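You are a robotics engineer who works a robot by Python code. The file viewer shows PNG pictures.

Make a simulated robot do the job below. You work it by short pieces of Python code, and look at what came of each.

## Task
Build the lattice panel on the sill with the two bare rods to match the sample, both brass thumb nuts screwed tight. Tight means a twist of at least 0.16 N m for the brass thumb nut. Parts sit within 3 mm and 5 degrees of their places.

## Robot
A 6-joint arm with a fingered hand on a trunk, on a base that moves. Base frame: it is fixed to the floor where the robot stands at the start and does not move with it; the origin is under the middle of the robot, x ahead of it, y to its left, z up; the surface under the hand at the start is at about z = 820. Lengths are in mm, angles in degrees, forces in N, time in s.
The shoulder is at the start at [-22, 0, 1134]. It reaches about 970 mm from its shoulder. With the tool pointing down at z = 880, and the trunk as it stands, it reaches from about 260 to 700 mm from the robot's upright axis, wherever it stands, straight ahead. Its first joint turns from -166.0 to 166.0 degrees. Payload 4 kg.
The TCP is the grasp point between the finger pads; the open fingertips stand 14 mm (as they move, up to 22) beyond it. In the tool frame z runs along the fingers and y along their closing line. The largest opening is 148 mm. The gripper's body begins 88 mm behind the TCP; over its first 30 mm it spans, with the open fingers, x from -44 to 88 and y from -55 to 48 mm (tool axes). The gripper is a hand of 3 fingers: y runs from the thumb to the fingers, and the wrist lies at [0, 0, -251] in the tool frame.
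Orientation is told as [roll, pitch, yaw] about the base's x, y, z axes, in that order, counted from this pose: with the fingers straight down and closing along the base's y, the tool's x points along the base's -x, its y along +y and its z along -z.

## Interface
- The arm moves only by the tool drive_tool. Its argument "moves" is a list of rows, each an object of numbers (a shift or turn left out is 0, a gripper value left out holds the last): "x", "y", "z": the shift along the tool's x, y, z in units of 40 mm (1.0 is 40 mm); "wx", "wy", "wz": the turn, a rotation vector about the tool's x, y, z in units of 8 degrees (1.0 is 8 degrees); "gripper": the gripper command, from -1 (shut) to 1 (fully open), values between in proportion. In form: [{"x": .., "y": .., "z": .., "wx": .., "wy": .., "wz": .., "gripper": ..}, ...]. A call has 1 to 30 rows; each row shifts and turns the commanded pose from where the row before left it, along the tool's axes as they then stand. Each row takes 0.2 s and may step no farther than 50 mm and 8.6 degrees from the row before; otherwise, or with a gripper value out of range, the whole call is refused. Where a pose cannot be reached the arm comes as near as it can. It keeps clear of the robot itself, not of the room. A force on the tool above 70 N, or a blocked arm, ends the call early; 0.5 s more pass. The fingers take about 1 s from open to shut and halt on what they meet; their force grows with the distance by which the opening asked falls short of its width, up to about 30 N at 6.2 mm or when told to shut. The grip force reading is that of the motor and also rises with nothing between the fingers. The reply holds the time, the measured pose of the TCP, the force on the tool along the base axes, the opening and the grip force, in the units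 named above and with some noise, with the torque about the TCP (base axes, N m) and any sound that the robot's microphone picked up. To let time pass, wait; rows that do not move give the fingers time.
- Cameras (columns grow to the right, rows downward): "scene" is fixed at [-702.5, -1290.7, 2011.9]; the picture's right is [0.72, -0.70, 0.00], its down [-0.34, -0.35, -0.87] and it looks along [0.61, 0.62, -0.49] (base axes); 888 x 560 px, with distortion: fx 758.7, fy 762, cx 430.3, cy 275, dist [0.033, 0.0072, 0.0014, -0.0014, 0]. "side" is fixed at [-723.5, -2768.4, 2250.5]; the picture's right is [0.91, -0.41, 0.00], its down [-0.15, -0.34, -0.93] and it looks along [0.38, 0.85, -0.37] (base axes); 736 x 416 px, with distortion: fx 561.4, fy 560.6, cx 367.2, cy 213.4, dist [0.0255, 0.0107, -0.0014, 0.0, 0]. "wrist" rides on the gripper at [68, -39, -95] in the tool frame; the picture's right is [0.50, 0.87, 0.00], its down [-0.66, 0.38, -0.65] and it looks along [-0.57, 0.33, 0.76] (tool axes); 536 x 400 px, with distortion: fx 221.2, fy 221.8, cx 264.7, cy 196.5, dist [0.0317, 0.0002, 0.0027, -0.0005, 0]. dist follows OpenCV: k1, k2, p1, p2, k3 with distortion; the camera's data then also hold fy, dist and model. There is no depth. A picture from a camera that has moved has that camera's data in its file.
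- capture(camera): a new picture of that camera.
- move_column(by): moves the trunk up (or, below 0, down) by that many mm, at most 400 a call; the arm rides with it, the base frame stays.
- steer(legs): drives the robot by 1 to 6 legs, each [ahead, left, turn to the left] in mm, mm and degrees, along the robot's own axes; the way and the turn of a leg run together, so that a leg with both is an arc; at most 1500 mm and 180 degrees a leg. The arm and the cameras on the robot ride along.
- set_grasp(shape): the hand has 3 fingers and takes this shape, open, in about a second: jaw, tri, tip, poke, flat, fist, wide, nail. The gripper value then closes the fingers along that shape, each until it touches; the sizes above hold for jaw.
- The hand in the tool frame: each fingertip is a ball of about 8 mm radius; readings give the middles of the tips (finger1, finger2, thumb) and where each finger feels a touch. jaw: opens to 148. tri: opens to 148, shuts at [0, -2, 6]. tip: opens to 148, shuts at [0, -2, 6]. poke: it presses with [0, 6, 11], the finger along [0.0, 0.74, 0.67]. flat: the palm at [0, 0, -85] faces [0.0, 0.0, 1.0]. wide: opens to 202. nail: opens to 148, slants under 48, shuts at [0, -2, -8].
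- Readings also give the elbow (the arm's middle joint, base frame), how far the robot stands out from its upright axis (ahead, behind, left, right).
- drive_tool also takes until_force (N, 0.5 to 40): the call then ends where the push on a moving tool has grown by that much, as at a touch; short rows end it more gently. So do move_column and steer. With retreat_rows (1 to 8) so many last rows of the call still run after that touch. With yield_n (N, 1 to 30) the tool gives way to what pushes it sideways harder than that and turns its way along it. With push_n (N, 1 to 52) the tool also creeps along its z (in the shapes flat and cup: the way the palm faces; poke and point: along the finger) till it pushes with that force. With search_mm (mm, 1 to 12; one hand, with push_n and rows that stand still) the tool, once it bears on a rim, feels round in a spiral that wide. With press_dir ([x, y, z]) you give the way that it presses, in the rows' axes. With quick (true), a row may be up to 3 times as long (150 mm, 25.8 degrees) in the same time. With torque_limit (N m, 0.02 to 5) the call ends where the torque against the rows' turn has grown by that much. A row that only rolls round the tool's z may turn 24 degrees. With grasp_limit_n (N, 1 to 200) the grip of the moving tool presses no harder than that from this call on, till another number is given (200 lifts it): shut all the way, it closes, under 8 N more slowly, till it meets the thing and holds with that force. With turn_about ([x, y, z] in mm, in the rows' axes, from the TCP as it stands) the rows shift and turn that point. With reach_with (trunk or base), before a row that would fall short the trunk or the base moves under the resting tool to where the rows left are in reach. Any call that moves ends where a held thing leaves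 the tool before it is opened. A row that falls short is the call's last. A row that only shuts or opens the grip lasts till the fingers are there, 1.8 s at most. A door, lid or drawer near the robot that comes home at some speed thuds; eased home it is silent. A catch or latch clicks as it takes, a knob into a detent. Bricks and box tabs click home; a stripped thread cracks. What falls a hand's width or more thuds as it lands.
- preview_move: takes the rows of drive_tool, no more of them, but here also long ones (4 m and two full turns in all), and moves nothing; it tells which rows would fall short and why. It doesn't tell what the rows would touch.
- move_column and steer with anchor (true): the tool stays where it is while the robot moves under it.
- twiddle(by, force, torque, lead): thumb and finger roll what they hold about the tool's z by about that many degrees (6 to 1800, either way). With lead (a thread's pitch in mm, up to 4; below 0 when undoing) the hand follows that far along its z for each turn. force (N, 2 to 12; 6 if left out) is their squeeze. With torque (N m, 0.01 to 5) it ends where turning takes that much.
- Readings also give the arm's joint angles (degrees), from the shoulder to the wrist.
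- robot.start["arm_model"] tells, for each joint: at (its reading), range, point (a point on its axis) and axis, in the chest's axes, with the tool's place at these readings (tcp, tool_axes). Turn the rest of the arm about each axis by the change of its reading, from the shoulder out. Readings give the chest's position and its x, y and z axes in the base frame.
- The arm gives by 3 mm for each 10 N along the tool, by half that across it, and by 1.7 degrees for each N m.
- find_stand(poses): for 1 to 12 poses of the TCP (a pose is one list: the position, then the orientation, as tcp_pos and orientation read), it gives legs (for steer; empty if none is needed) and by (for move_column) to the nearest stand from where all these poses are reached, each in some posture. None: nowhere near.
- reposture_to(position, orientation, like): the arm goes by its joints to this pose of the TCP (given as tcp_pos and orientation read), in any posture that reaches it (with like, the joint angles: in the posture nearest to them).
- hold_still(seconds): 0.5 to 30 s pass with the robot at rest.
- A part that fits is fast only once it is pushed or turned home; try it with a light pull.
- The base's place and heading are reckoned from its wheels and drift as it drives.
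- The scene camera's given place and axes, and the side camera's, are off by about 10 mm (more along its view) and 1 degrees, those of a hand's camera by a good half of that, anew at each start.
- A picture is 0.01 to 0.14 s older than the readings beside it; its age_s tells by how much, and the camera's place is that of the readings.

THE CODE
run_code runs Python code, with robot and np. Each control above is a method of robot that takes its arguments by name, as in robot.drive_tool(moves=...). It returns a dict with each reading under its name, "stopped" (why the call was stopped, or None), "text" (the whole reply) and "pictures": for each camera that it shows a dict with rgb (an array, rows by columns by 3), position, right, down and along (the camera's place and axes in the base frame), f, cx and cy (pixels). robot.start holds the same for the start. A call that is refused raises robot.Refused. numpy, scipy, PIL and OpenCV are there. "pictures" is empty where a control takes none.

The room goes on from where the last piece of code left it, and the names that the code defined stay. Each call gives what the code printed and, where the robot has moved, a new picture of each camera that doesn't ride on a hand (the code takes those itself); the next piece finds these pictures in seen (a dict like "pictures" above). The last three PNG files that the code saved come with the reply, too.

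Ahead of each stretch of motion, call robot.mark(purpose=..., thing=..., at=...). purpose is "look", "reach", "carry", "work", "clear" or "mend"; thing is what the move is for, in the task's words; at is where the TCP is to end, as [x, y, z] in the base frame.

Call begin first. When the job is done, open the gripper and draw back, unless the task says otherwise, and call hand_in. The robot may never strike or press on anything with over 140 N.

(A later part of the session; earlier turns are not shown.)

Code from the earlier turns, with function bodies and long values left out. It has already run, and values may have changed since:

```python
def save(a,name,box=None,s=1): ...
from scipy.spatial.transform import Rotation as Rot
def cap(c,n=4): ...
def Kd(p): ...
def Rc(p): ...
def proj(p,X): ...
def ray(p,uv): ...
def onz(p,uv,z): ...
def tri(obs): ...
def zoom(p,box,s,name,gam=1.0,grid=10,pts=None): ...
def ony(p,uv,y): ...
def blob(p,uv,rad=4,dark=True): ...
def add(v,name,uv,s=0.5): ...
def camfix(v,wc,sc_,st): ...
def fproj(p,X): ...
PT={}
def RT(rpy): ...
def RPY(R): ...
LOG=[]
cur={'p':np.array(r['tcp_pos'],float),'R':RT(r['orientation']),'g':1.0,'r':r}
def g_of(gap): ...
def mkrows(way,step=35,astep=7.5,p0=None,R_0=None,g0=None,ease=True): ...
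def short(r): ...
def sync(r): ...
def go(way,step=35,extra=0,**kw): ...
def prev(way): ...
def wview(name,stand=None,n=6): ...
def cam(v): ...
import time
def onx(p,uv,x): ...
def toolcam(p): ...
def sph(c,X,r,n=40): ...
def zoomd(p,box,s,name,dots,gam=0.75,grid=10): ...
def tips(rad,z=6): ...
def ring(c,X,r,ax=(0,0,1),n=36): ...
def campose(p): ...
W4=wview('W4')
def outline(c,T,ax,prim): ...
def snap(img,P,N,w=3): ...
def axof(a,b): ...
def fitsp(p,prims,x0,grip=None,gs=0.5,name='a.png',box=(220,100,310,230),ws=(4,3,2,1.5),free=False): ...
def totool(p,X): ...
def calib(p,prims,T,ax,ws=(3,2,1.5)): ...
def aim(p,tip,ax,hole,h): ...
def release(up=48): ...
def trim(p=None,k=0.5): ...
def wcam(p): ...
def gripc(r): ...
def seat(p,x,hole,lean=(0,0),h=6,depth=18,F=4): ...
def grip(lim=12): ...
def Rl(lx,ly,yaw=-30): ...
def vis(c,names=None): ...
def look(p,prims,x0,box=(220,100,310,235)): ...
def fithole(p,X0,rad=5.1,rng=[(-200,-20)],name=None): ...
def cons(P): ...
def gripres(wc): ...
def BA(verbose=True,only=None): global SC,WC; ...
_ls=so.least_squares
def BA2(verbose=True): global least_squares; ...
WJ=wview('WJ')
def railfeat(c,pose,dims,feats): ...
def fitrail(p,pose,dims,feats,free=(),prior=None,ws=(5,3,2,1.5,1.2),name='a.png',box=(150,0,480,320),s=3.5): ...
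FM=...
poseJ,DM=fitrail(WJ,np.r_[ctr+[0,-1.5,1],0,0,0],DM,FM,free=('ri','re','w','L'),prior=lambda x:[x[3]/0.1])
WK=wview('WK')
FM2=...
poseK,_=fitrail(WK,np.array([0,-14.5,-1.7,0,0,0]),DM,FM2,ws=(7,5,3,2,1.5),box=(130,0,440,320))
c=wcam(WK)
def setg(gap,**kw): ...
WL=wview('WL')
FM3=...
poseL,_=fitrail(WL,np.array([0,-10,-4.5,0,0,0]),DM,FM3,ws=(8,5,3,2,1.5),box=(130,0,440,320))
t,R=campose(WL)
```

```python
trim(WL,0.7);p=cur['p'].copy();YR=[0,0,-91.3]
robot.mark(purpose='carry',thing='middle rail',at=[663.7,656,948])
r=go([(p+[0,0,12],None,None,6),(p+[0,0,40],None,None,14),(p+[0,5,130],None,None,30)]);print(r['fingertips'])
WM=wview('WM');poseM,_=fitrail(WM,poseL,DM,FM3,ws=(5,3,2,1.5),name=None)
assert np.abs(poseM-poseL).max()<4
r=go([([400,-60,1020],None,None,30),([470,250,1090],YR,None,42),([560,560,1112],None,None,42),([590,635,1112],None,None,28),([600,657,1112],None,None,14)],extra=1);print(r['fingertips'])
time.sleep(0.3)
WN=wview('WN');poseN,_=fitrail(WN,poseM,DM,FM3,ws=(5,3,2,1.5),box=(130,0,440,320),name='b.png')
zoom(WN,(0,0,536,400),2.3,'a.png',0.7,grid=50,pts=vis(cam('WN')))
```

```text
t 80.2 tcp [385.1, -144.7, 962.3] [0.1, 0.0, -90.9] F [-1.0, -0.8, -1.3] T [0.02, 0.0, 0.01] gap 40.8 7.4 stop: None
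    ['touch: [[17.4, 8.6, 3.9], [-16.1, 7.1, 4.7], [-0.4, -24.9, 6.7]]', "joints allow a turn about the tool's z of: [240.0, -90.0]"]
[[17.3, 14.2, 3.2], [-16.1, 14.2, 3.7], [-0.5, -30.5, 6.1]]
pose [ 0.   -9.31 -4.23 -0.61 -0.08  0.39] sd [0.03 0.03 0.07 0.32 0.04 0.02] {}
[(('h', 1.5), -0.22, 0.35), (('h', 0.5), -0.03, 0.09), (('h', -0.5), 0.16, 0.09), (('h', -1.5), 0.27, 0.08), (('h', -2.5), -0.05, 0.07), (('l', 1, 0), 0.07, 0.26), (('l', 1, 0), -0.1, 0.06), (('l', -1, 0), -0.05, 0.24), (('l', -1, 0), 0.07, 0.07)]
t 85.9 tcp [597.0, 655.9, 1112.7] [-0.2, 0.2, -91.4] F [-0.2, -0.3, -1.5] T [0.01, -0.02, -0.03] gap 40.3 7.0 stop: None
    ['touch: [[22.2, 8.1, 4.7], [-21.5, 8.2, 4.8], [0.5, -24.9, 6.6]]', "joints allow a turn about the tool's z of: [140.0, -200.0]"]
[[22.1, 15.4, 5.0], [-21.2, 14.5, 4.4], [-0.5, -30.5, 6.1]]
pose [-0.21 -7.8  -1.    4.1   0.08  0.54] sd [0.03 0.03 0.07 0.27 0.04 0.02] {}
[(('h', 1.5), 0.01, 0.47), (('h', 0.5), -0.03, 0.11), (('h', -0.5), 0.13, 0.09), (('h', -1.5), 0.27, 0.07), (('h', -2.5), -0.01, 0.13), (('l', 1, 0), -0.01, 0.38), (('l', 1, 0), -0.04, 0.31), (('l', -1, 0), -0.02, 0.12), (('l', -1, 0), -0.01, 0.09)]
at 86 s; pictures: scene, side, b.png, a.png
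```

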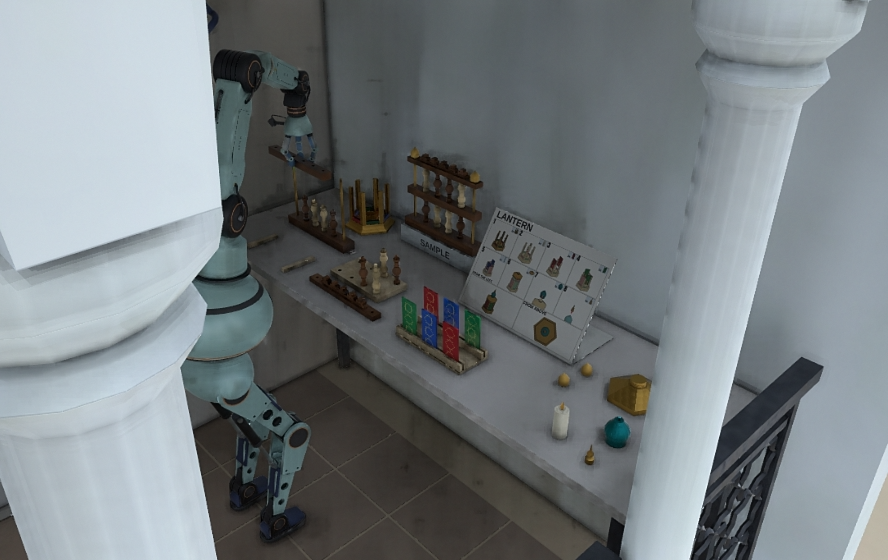

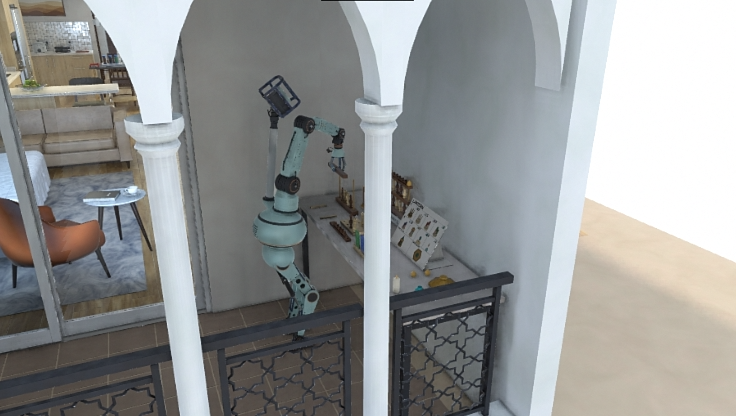

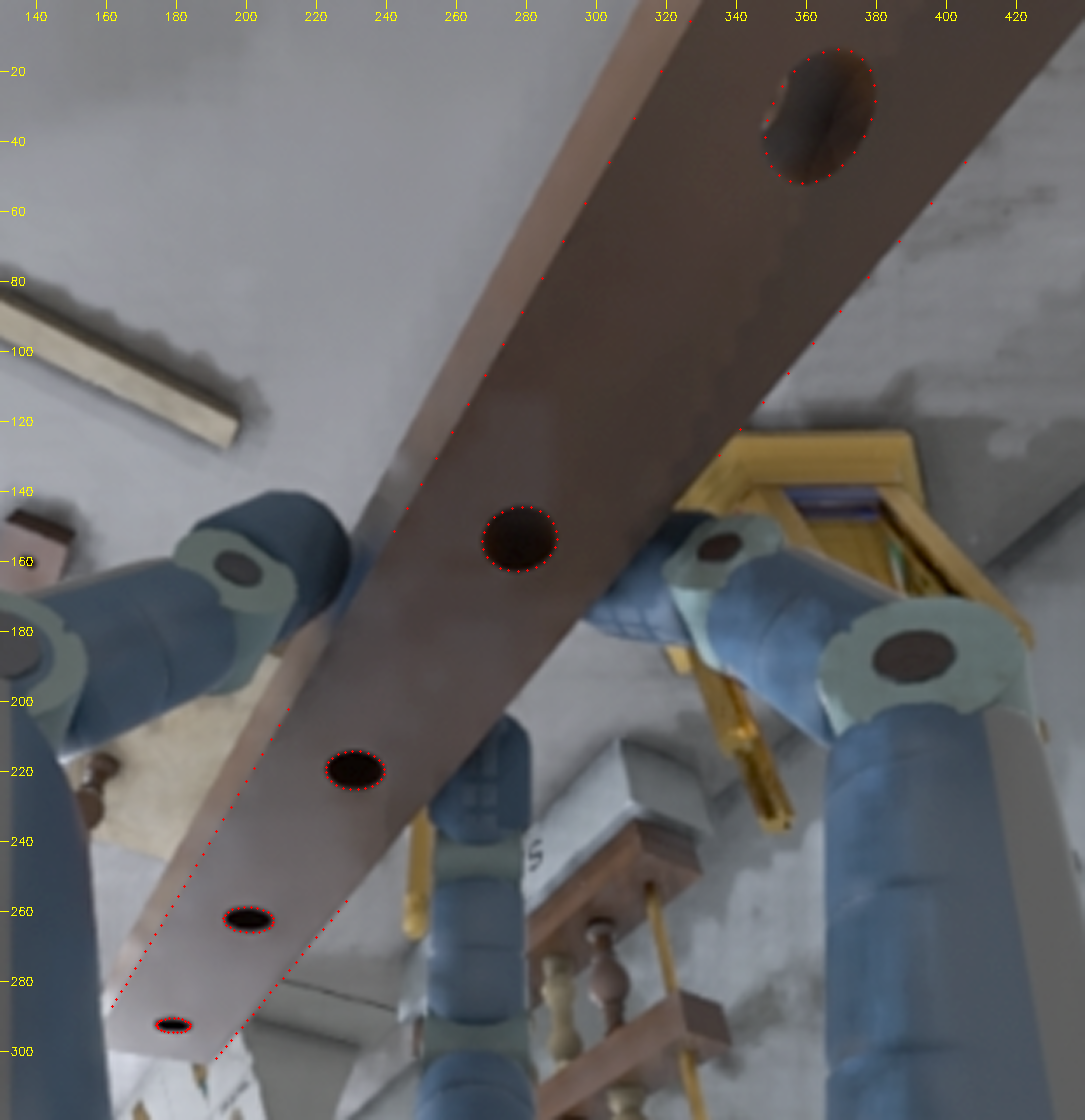

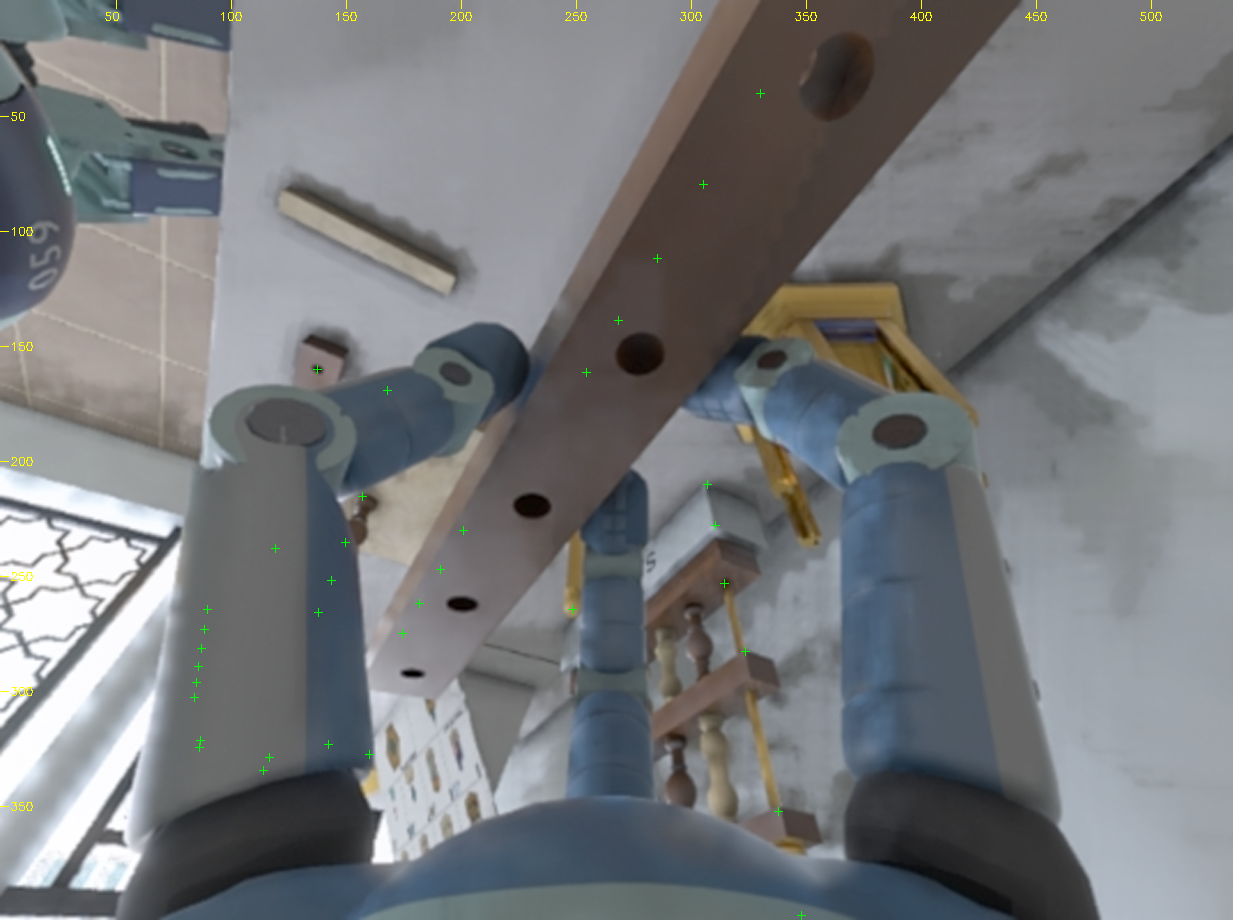

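```python
WN2=cap('wrist',4)
FM4=FM3+[('l',-1,1,-120,-25),('l',-1,1,30,100)]
poseN2,_=fitrail(WN2,poseN,DM,FM3,ws=(3,2,1.5),name=None)
poseN2,_=fitrail(WN2,poseN,DM,FM4,ws=(4,3,2,1.5),box=(130,0,440,320),name='b.png')
print(fitrail(WJ,poseJ,DM,FM+[('l',-1,1,-120,-25),('l',-1,1,30,100)],ws=(2,1.5),name=None)[0])
zoom(WN2,(232,225,268,280),16,'a.png',0.8,grid=5,pts=vis(wcam(WN2),['rodR_top']))
print(campose(WN2)[0],RPY(campose(WN2)[1]),campose(WN)[0],cur['p'],RPY(cur['R']))
```

```text
pose [-0.22 -7.8  -0.98  4.01  0.07  0.54] sd [0.03 0.03 0.07 0.27 0.04 0.02] {}
[(('h', 1.5), 0.0, 0.47), (('h', 0.5), -0.0, 0.11), (('h', -0.5), 0.12, 0.09), (('h', -1.5), 0.28, 0.06), (('h', -2.5), -0.01, 0.15), (('l', 1, 0), -0.02, 0.4), (('l', 1, 0), -0.04, 0.31), (('l', -1, 0), -0.01, 0.15), (('l', -1, 0), -0.02, 0.09)]
pose [-0.23 -7.77 -0.91  3.48  0.04  0.55] sd [0.03 0.03 0.07 0.12 0.04 0.02] {}
[(('h', 1.5), 0.01, 0.46), (('h', 0.5), -0.02, 0.13), (('h', -0.5), 0.12, 0.05), (('h', -1.5), 0.3, 0.01), (('h', -2.5), -0.01, 0.14), (('l', 1, 0), -0.14, 0.38), (('l', 1, 0), -0.19, 0.3), (('l', -1, 0), 0.0, 0.15), (('l', -1, 0), 0.03, 0.1), (('l', -1, 1), 0.05, 0.08), (('l', -1, 1), 0.05, 0.07)]
pose [-0.04 -0.67 -1.61 -0.57 -0.06 -0.03] sd [0.04 0.03 0.07 0.15 0.04 0.02] {}
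[(('h', 1.5), -0.19, 0.18), (('h', 0.5), 0.02, 0.1), (('h', -0.5), 0.18, 0.1), (('h', -1.5), 0.3, 0.13), (('h', -2.5), 0.02, 0.13), (('l', 1, 0), -0.0, 0.15), (('l', 1, 0), -0.17, 0.14), (('l', 1, 0), -0.15, 0.16), (('l', -1, 0), 0.02, 0.18), (('e', -1), -0.02, 0.1), (('l', -1, 1), 0.28, 0.7), (('l', -1, 1), 0.14, 0.51)]
[-0.04 -0.67 -1.61 -0.57 -0.06 -0.03]
[ 598.61  655.88 1112.29] [ -0.03   0.16 -91.46] [ 598.61  655.88 1112.29] [ 600.  657. 1112.] [  0.    0.  -91.3]
at 86 s; pictures: b.png, a.png
```

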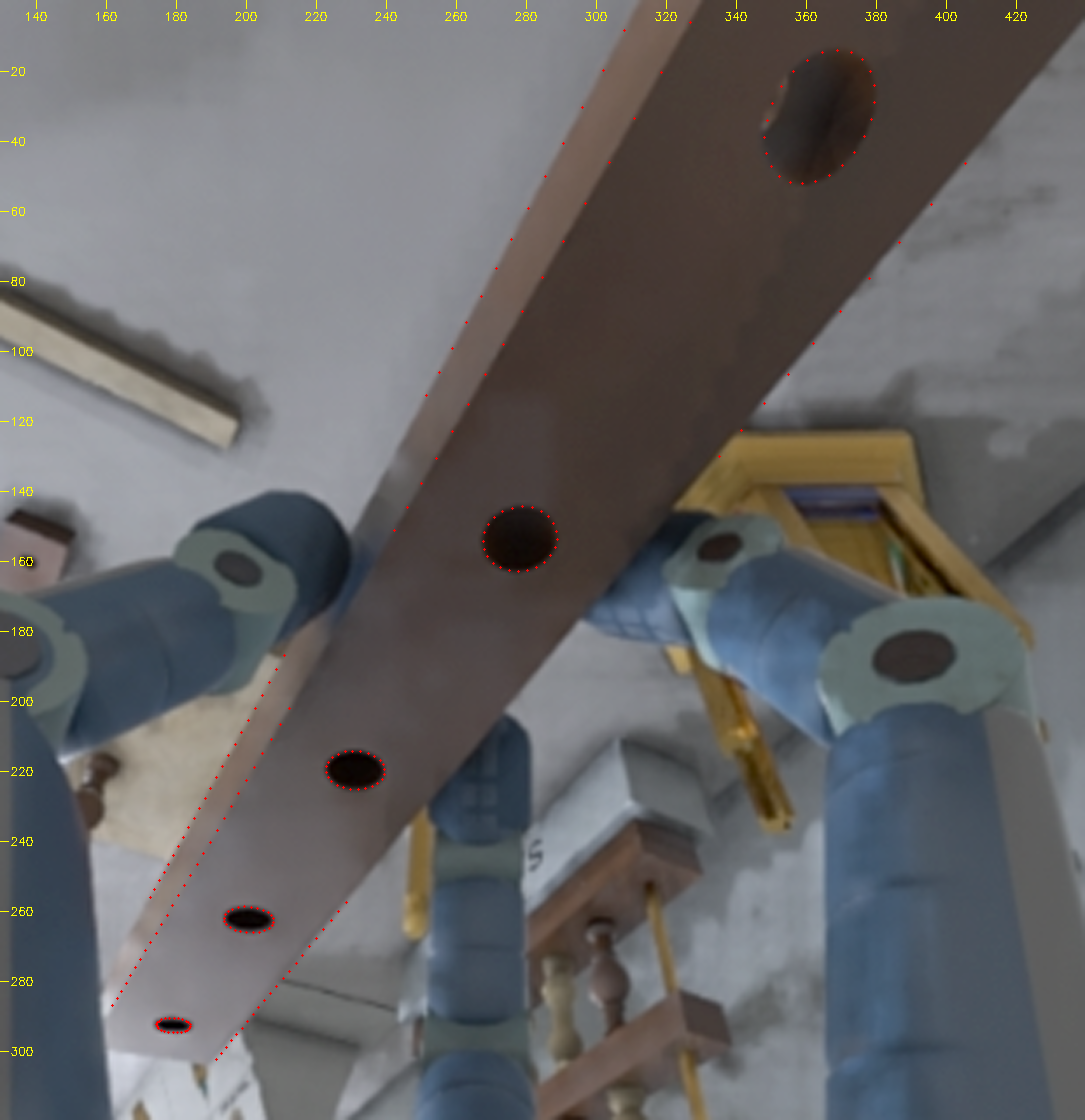

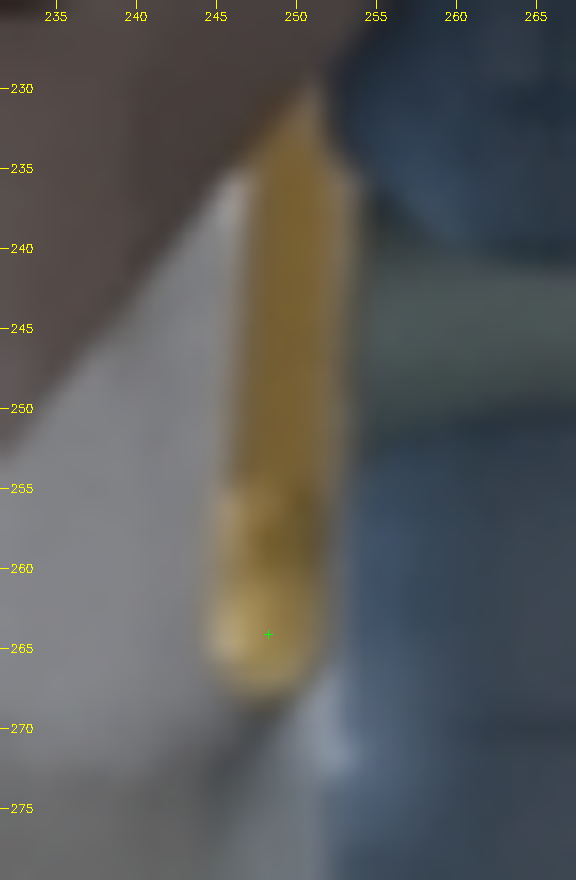

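```python
def sillframe():
    M=(PT['rodL_base']+PT['rodR_base'])/2;ex=PT['rodL_base']-PT['rodR_base'];ex[2]=0;ex/=np.linalg.norm(ex);ez=np.array([0,0,-1.]);return M,np.c_[ex,np.cross(ez,ex),ez]
def toolfor(pose,ztop,M=None,RS=None):
    if M is None: M,RS=sillframe()
    Rr=Rot.from_rotvec(np.radians(pose[3:6])).as_matrix();Rt=RS@Rr.T
    return np.r_[M[:2],ztop]-Rt@pose[:3],Rt
trim(WN2,0.8)
po=poseN2.copy();po[3]=3.8
Pn,Rn=toolfor(po,1101);print(Pn,RPY(Rn))
r=go([(Pn+[-6,0,4],Rn,None,20),(Pn,Rn,None,8)],extra=1);print(r['fingertips'])
WO=wview('WO');poseO,_=fitrail(WO,poseN2,DM,FM4,ws=(4,3,2,1.5),name=None)
zoom(WO,(0,0,536,400),2.5,'a.png',0.7,grid=50,pts=vis(cam('WO')))
zoom(WO,(150,0,330,220),5,'b.png',0.7,pts=vis(cam('WO')))
```

```text
[ 662.01  656.47 1100.61] [  3.8   -0.06 -90.64]
t 87.4 tcp [663.9, 657.0, 1100.1] [3.6, 0.0, -90.5] F [-1.3, -0.5, -1.4] T [0.01, -0.01, 0.03] gap 40.2 4.6 stop: None
    ['touch: [[20.6, 8.0, 5.2], [-19.7, 8.4, 5.2], [-0.4, -24.1, 7.0]]', "joints allow a turn about the tool's z of: [140.0, -200.0]"]
[[21.1, 13.7, 4.9], [-20.2, 13.8, 4.8], [-0.5, -30.5, 6.1]]
pose [-0.19 -8.22 -0.81  2.21 -0.56  0.64] sd [0.04 0.03 0.07 0.13 0.04 0.02] {}
[(('h', 1.5), 0.03, 0.44), (('h', 0.5), -0.01, 0.1), (('h', -0.5), 0.12, 0.09), (('h', -1.5), 0.24, 0.09), (('h', -2.5), -0.05, 0.11), (('l', 1, 0), -0.15, 0.53), (('l', 1, 0), -0.18, 0.13), (('l', -1, 0), -0.0, 0.17), (('l', -1, 0), 0.01, 0.1), (('l', -1, 1), -0.05, 0.44), (('l', -1, 1), 0.09, 0.28)]
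at 87 s; pictures: scene, side, a.png, b.png
```

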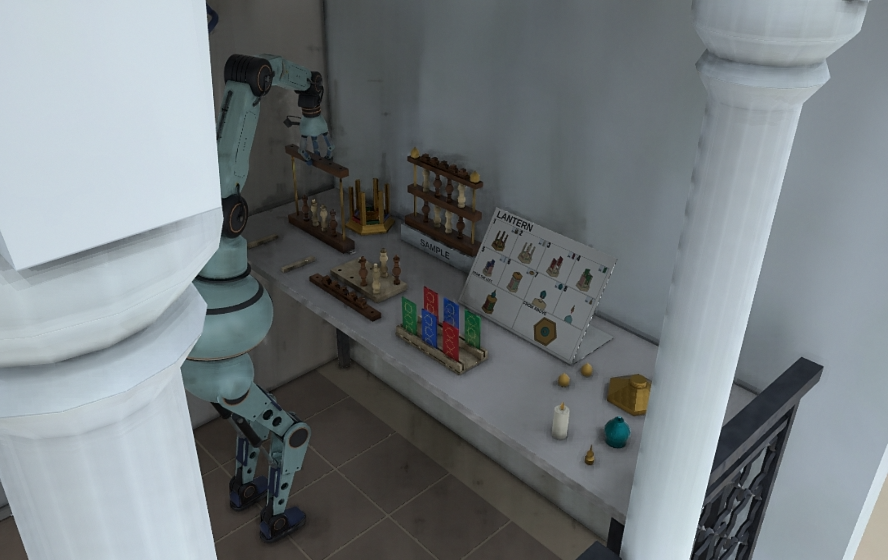

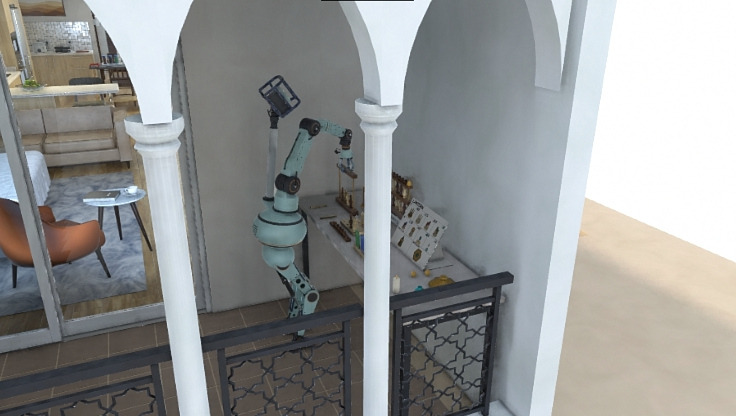

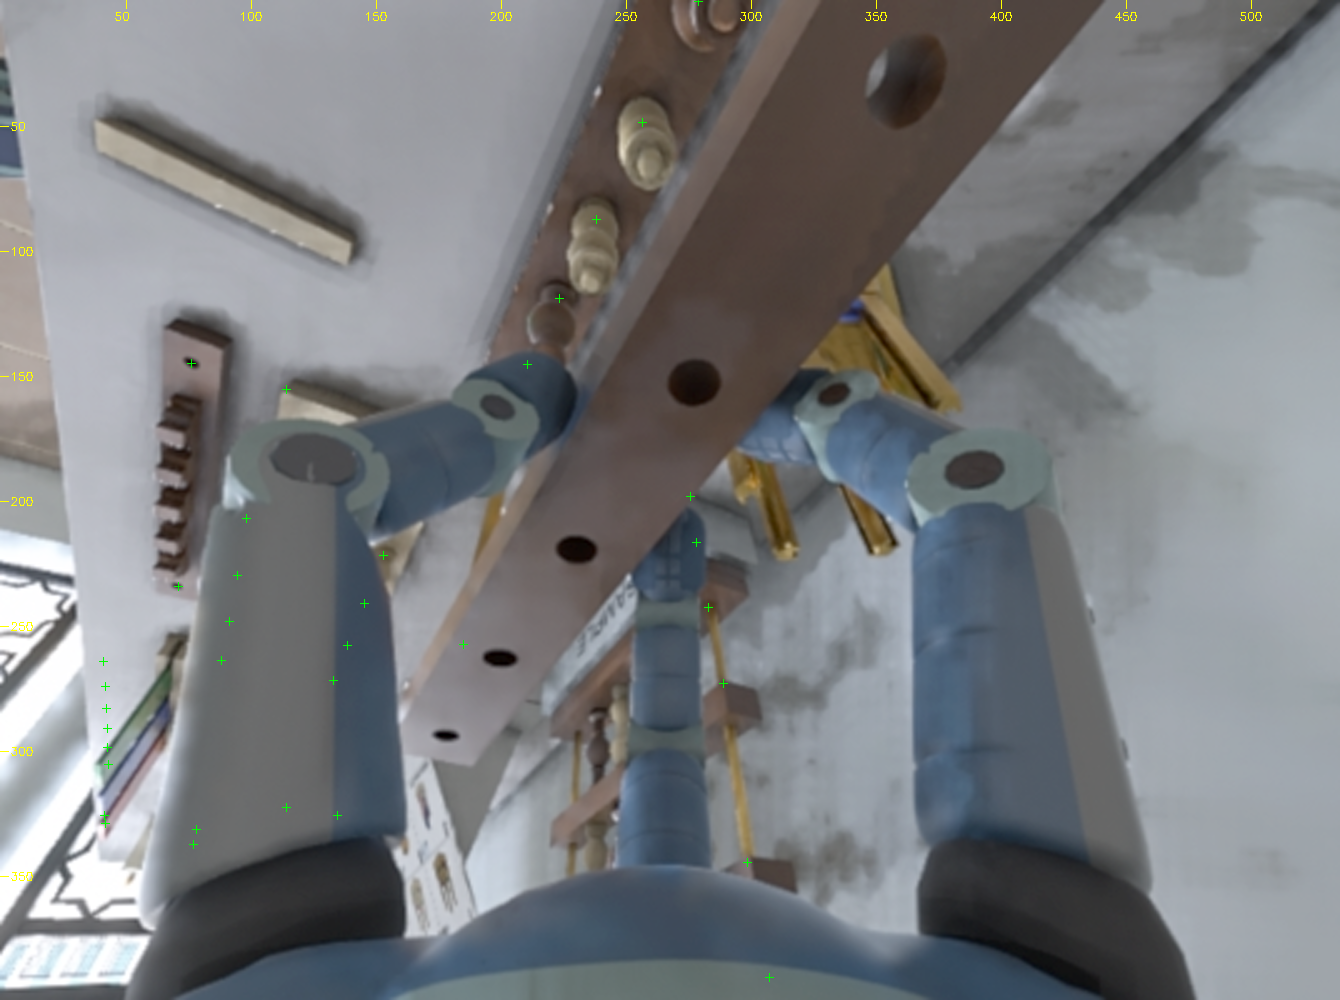

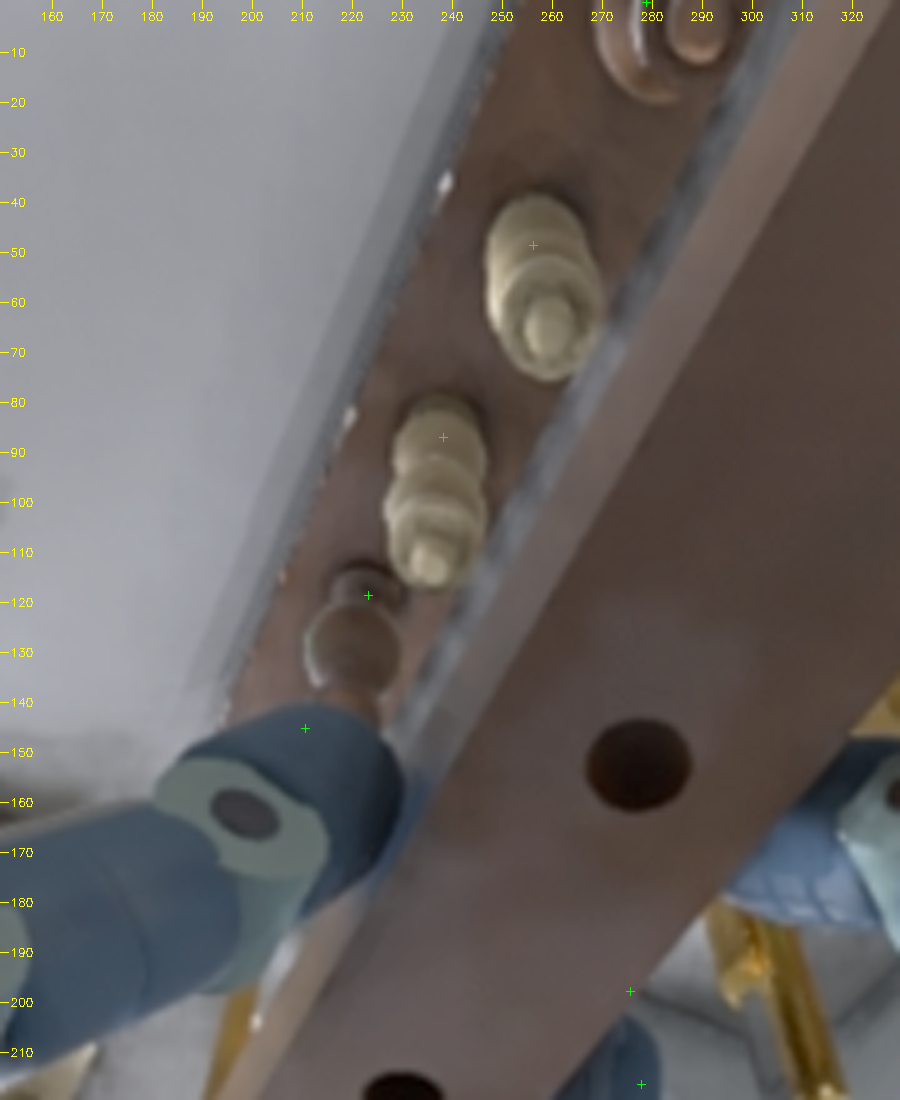

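```python
r=setg(35.5,grasp_limit_n=11)
time.sleep(0.3)
WO=wview('WO');poseO,_=fitrail(WO,poseO,DM,FM4,ws=(5,3,2,1.5),box=(130,0,440,320),name='b.png')
# sill dimensions from an earlier, well-fitted view
c=cam('W4');M,RS=sillframe()
print((onz(c,[(150,82.3),(300,84),(100,134.2),(350,139.8),(46,79),(76,133.5),(414.5,88)],M[2])-M)@RS)
zoom(W4,(30,60,430,150),3.3,'a.png',0.7,grid=20)
```

```text
t 88.1 tcp [663.8, 657.1, 1100.1] [3.6, 0.0, -90.5] F [0.2, 0.0, -1.6] T [0.02, 0.02, 0.0] gap 38.0 10.7 stop: None
    ['mean force: [0.04, -0.12, -1.42]', 'touch: [[15.0, 8.5, 3.2], [-13.8, 7.7, 2.7], [0.0, -24.2, 6.1]]', "joints allow a turn about the tool's z of: [140.0, -200.0]"]
[[13.9, 13.5, 2.8], [-14.7, 12.9, 2.4], [-0.6, -28.4, 6.0]]
pose [ 0.2  -8.87 -1.78 -0.44 -0.31 -0.6 ] sd [0.04 0.03 0.07 0.13 0.04 0.02] {}
[(('h', 1.5), -0.13, 0.48), (('h', 0.5), -0.02, 0.1), (('h', -0.5), 0.13, 0.06), (('h', -1.5), 0.22, 0.09), (('h', -2.5), -0.03, 0.09), (('l', 1, 0), -0.08, 0.47), (('l', 1, 0), -0.16, 0.12), (('l', -1, 0), -0.04, 0.16), (('l', -1, 0), 0.1, 0.1), (('l', -1, 1), -0.02, 0.45), (('l', -1, 1), -0.01, 0.22)]
[[ -71.49  -25.2     0.  ]
 [  59.28  -27.27    0.  ]
 [-136.18   24.41    0.  ]
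 [ 118.12   24.76    0.  ]
 [-156.95  -24.36    0.  ]
 [-158.95   24.37    0.  ]
 [ 160.79  -25.27    0.  ]]
at 88 s; pictures: scene, side, b.png, a.png
```

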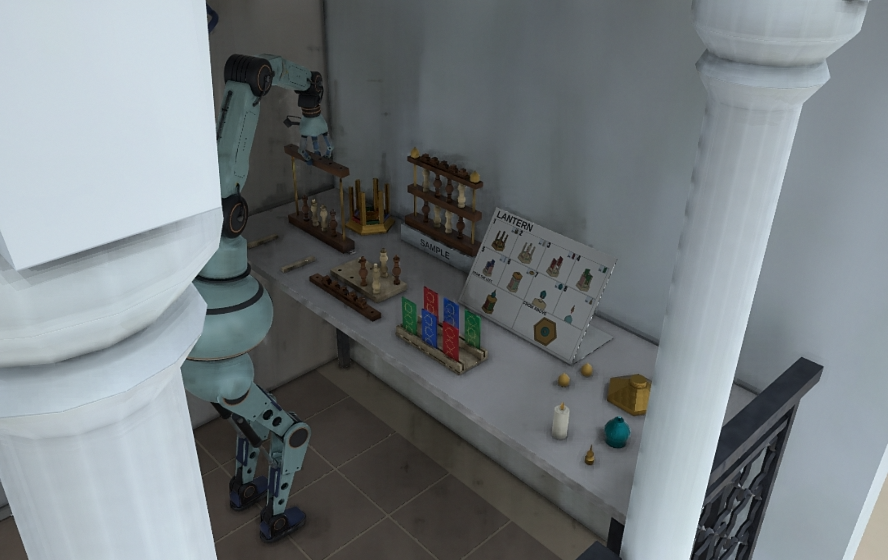

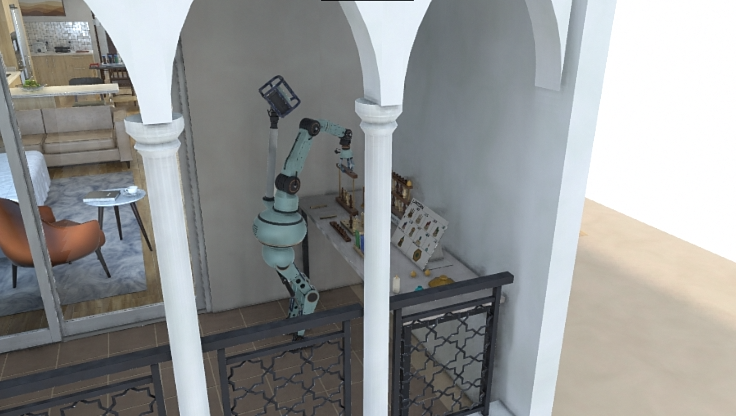

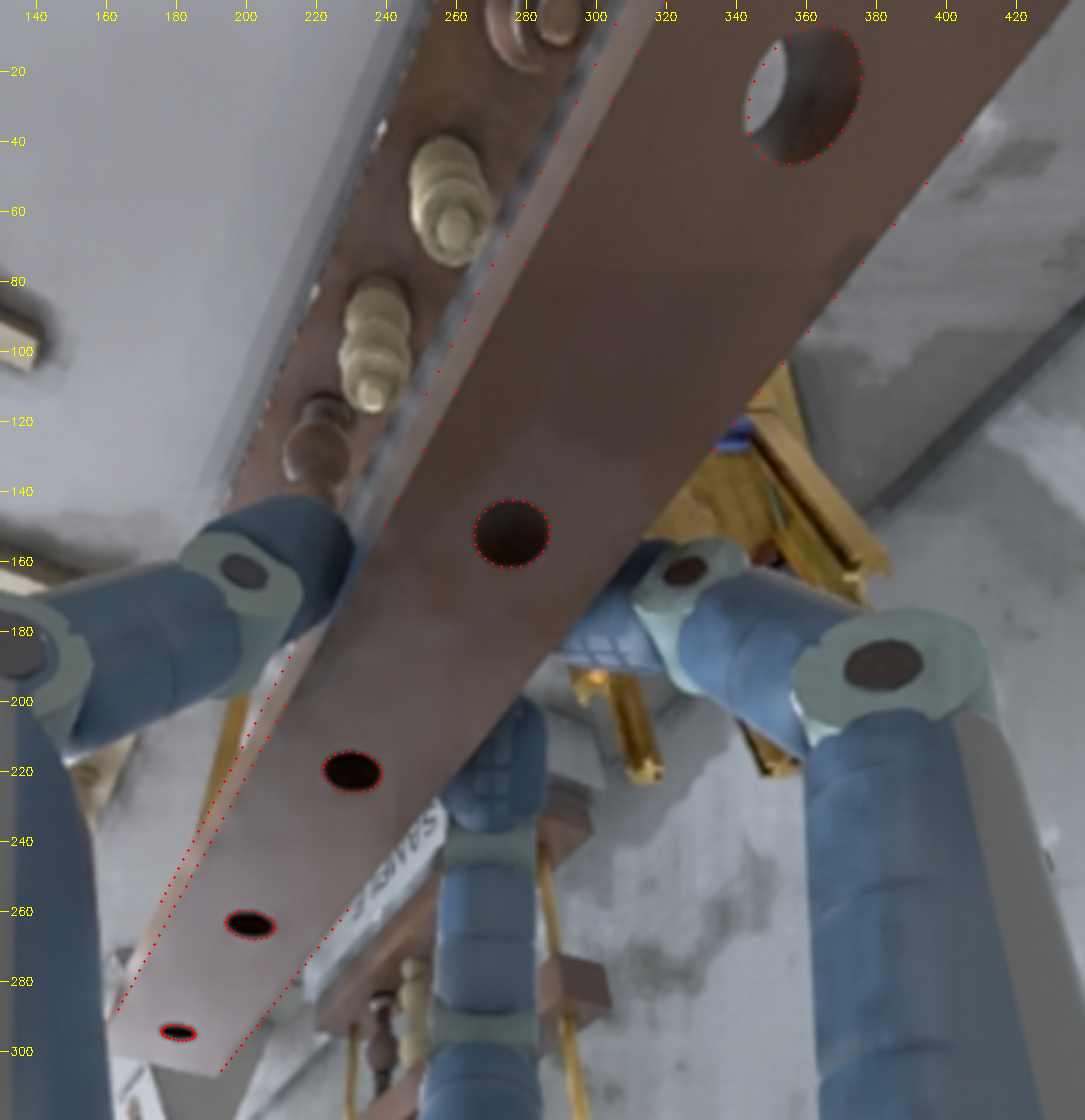

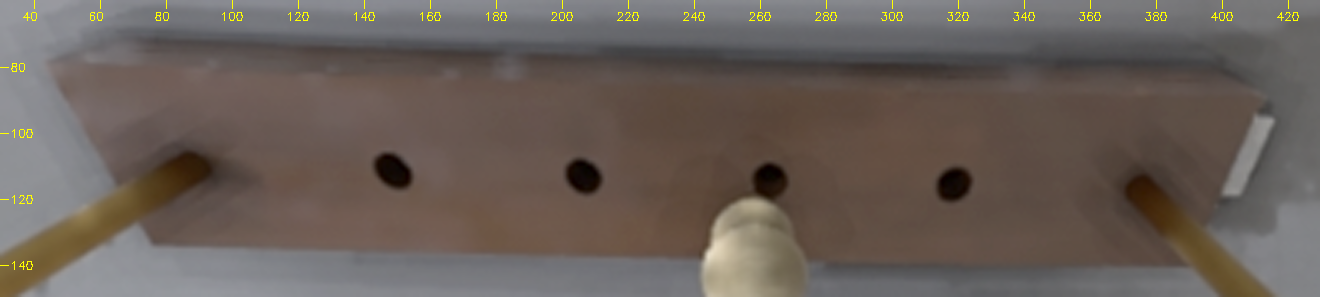

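```python
def shifted(c,d):
    q=dict(c);q['position']=c['position']+d[:3];q['right'],q['down'],q['along']=Rc(c)@Rot.from_rotvec(np.radians(d[3:6])).as_matrix().T;return q
def worldfeat(c,feats):
    M,RS=sillframe();Ps=[];Ns=[]
    for f in feats:
        if f[0]=='c':   # horizontal circle: centre, radius, angle ranges
            P,N=outline(c,f[1],[0,0,-1.],('c',0,f[2],f[3]))
        elif f[0]=='s':
            P,N=outline(c,f[1],[0,0,-1.],('s',0,f[2],f[3]))
        else:
            if f[0]=='rod':
                B=PT[f[1]];zs=np.arange(f[3],f[4],3.);d=B-c['position'];n=np.array([-d[1],d[0],0]);n/=np.linalg.norm(n)
                A=np.c_[0*zs+B[0],0*zs+B[1],zs]+f[2]*4*n;dA=np.array([0,0,.1])
            elif f[0]=='edge':  # sill frame: y, z(down), x range
                xs=np.arange(f[3],f[4],5.);A=M+np.c_[xs,0*xs+f[1],0*xs+f[2]]@RS.T;dA=RS[:,0]*.1
            P=fproj(c,A);t=fproj(c,A+dA)-P;t/=np.linalg.norm(t,axis=1)[:,None];N=np.c_[t[:,1],-t[:,0]]
        Ps.append(P);Ns.append(N)
    return Ps,Ns
def locate(p,feats,pts=(),sp=0.7,sa=0.1,ws=(3,2,1.5),name='a.png',box=(150,0,330,250),s=4.5,d0=None,sig=0.6):
    c0=wcam(p);img=p['rgb'].astype(float);d=np.zeros(6) if d0 is None else np.array(d0,float)
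    for w in ws:
        Ps,Ns=worldfeat(shifted(c0,d),feats);P=np.vstack(Ps);N=np.vstack(Ns);Q,ok=snap(img,P,N,w);ok&=(P[:,0]>3)&(P[:,0]<532)&(P[:,1]>3)&(P[:,1]<396)
        wt=np.concatenate([np.full(len(k),min(1,(8/len(k))**.5)) for k in Ps])
        def res(d):
            c=shifted(c0,d);r=[((np.vstack(worldfeat(c,feats)[0])-Q)*N).sum(1)*ok*wt/sig,d/np.r_[np.broadcast_to(sp,3),np.broadcast_to(sa,3)]]
            for X,uv,sg in pts: r.append((fproj(c,X)[0]-uv)/sg)
            return np.concatenate(r)
        so_=_ls(res,d,loss='soft_l1',f_scale=1.5);d=so_.x
    c=shifted(c0,d);Ps,_=worldfeat(c,feats);e=((np.vstack(Ps)-Q)*N).sum(1);i=0;out=[]
    for f,Pk in zip(feats,Ps):
        k=slice(i,i+len(Pk));i+=len(Pk);out.append((f[0],int(ok[k].sum()),round(float(e[k][ok[k]].mean()),2) if ok[k].any() else None,round(float(e[k][ok[k]].std()),2) if ok[k].any() else None))
    print('cam shift',d,'sd',np.sqrt(np.diag(np.linalg.pinv(so_.jac.T@so_.jac))));print(out,[(fproj(c,X)[0]-uv).round(1) for X,uv,sg in pts])
    if name: zoomd(p,box,s,name,np.vstack(Ps),grid=20)
    tc=toolcam(p);Rt=Rc(c).T@Rc(tc);t=c['position']-Rt@tc['position']
    return t,Rt
def railerr(t,Rt,pose,thick=24):
    M,RS=sillframe();Rr=Rt@Rot.from_rotvec(np.radians(pose[3:6])).as_matrix();o=t+Rt@pose[:3]
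    for n,sx in (('rodL_base',135),('rodR_base',-135)):
        Hb=o+Rr@[sx,0,thick];print(n,'hole bottom minus rod',(Hb-PT[n])[:2],'z',Hb[2].round(1))
    print('rail turn vs sill',np.degrees(Rot.from_matrix(RS.T@Rr).as_rotvec()))
up=lambda n,h:PT[n]+[0,0,h]
FW=[('c',up('h2',84.3),10.5,[(0,352)]),('c',up('h3',84.3),10.5,[(-20,200)]),('c',up('h2',93.5),5.15,[(0,352)]),('c',up('h3',93.5),5.15,[(-20,200)]),('s',up('h4',42),13.9,[(-40,40),(140,220)]),
    ('edge',-25,0,-110,80),('edge',25,0,-70,80),('rod','rodR_base',1,965,990),('rod','rodR_base',-1,965,1005)]
WO=wview('WO')
tO,RO=locate(WO,FW)
print(tO,RPY(RO),campose(WO)[0],cur['p'],RPY(cur['R']))
railerr(tO,RO,poseO)
```

```text
cam shift [ 0.57 -0.7   0.24  0.   -0.04 -0.06] sd [0.42 0.45 0.61 0.09 0.07 0.07]
[('c', 44, 0.07, 0.77), ('c', 27, 0.45, 0.49), ('c', 45, 0.2, 0.57), ('c', 28, 0.23, 0.54), ('s', 22, 0.4, 0.73), ('edge', 35, 0.2, 0.64), ('edge', 30, 0.15, 0.49), ('rod', 9, -0.45, 0.62), ('rod', 14, -0.11, 0.47)] []
[ 664.42  656.02 1100.42] [  3.83  -0.04 -90.53] [ 663.87  656.77 1100.15] [ 662.01  656.47 1100.61] [  3.8   -0.06 -90.64]
rodL_base hole bottom minus rod [ 0.16 -0.15] z 1076.8
rodR_base hole bottom minus rod [ 5.93 -0.21] z 1078.6
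rail turn vs sill [-4.28 -0.34 -1.24]
at 88 s; pictures: a.png
```

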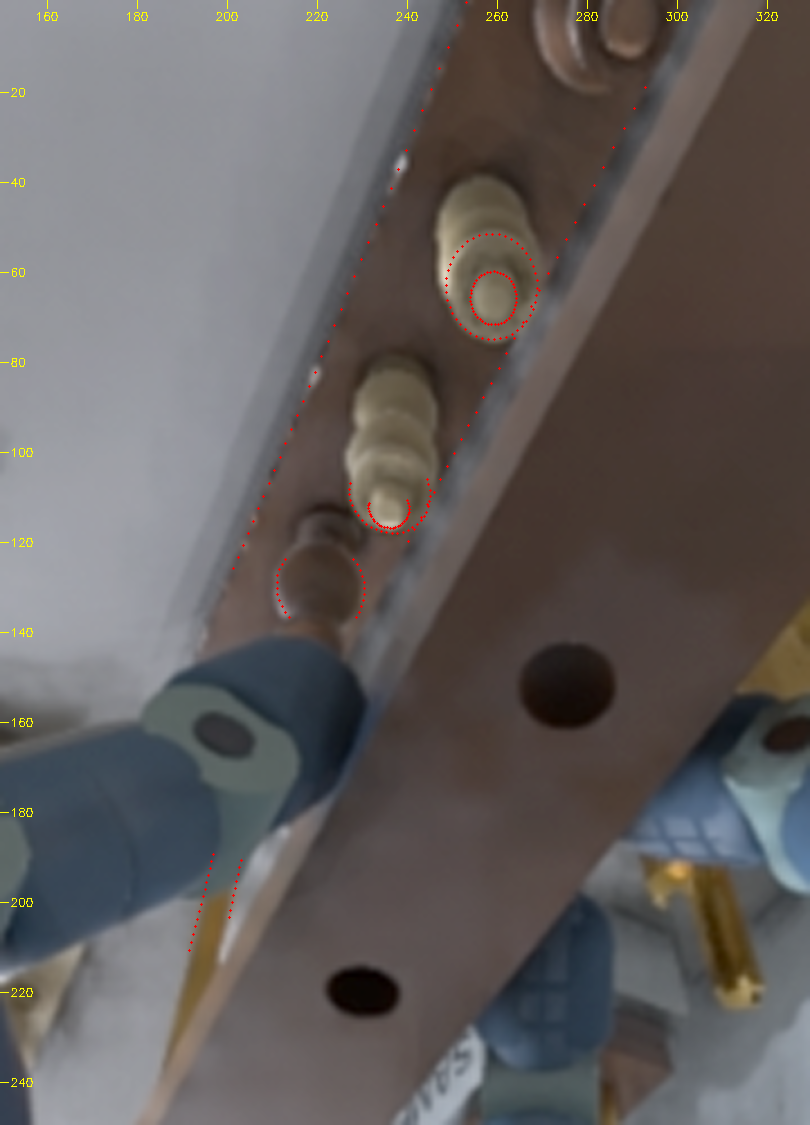

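```python
def align(t,Rt,pose,ztop,step=8,extra=1,**kw):
    Pn,Rn=toolfor(pose,ztop)
    Pc=cur['p']+(Pn-t);Rc_=Rn@Rt.T@cur['R']
    print('shift',Pn-t,'turn',np.degrees(Rot.from_matrix(Rn@Rt.T).as_rotvec()))
    return go([(Pc,Rc_,None,step)],extra=extra,**kw)
cur['p']=tO.copy();cur['R']=RO.copy()
r=align(tO,RO,poseO,1096.5);print(r['fingertips'])
time.sleep(0.2)
WP=wview('WP');poseP,_=fitrail(WP,poseO,DM,FM4,ws=(4,3,2,1.5),name=None)
FW2=[('c',up('h2',84.3),10.5,[(100,300)]),('c',up('h3',84.3),10.5,[(100,200)]),('s',up('h4',42),13.9,[(140,220)]),('edge',-25,0,-110,80)]
tP,RP=locate(WP,FW2,box=(150,0,330,250))
print(tP,RPY(RP),campose(WP)[0],cur['p'],RPY(cur['R']))
railerr(tP,RP,poseP)
```

```text
shift [-1.38 -0.16 -5.77] turn [ 0.43  4.27 -1.24]
t 89.0 tcp [663.0, 656.3, 1095.4] [-0.4, 0.2, -91.7] F [-0.2, -0.6, -0.7] T [-0.05, -0.04, -0.02] gap 37.1 9.4 stop: None
    ['touch: [[16.2, 6.8, 4.3], [-15.4, 6.9, 4.1], [0.3, -24.6, 5.2]]', "joints allow a turn about the tool's z of: [140.0, -200.0]"]
[[15.8, 11.5, 4.8], [-15.2, 12.3, 3.8], [-0.7, -29.9, 5.9]]
pose [-0.09 -9.57 -1.28 -0.33  0.22  0.2 ] sd [0.04 0.03 0.07 0.12 0.04 0.02] {}
[(('h', 1.5), 0.04, 0.6), (('h', 0.5), -0.01, 0.1), (('h', -0.5), 0.12, 0.05), (('h', -1.5), 0.24, 0.09), (('h', -2.5), -0.01, 0.12), (('l', 1, 0), -0.23, 0.47), (('l', 1, 0), -0.11, 0.23), (('l', -1, 0), -0.02, 0.14), (('l', -1, 0), 0.06, 0.01), (('l', -1, 1), 0.05, 0.31), (('l', -1, 1), -0.03, 0.23)]
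cam shift [ 0.81 -0.33  0.13 -0.02 -0.05 -0.01] sd [0.5  0.45 0.66 0.09 0.09 0.09]
[('c', 26, -0.14, 0.6), ('c', 12, 0.09, 0.7), ('s', 11, 0.12, 0.64), ('edge', 37, -0.04, 0.5)] []
[ 662.76  655.76 1094.52] [ -0.29   0.09 -91.91] [ 661.88  656.14 1094.33] [ 663.04  655.86 1094.65] [ -0.44   0.31 -91.78]
rodL_base hole bottom minus rod [ 1.19 -0.25] z 1072.6
rodR_base hole bottom minus rod [-3.14 -0.17] z 1071.1
rail turn vs sill [-0.04  0.31  0.92]
at 89 s; pictures: scene, side, a.png
```

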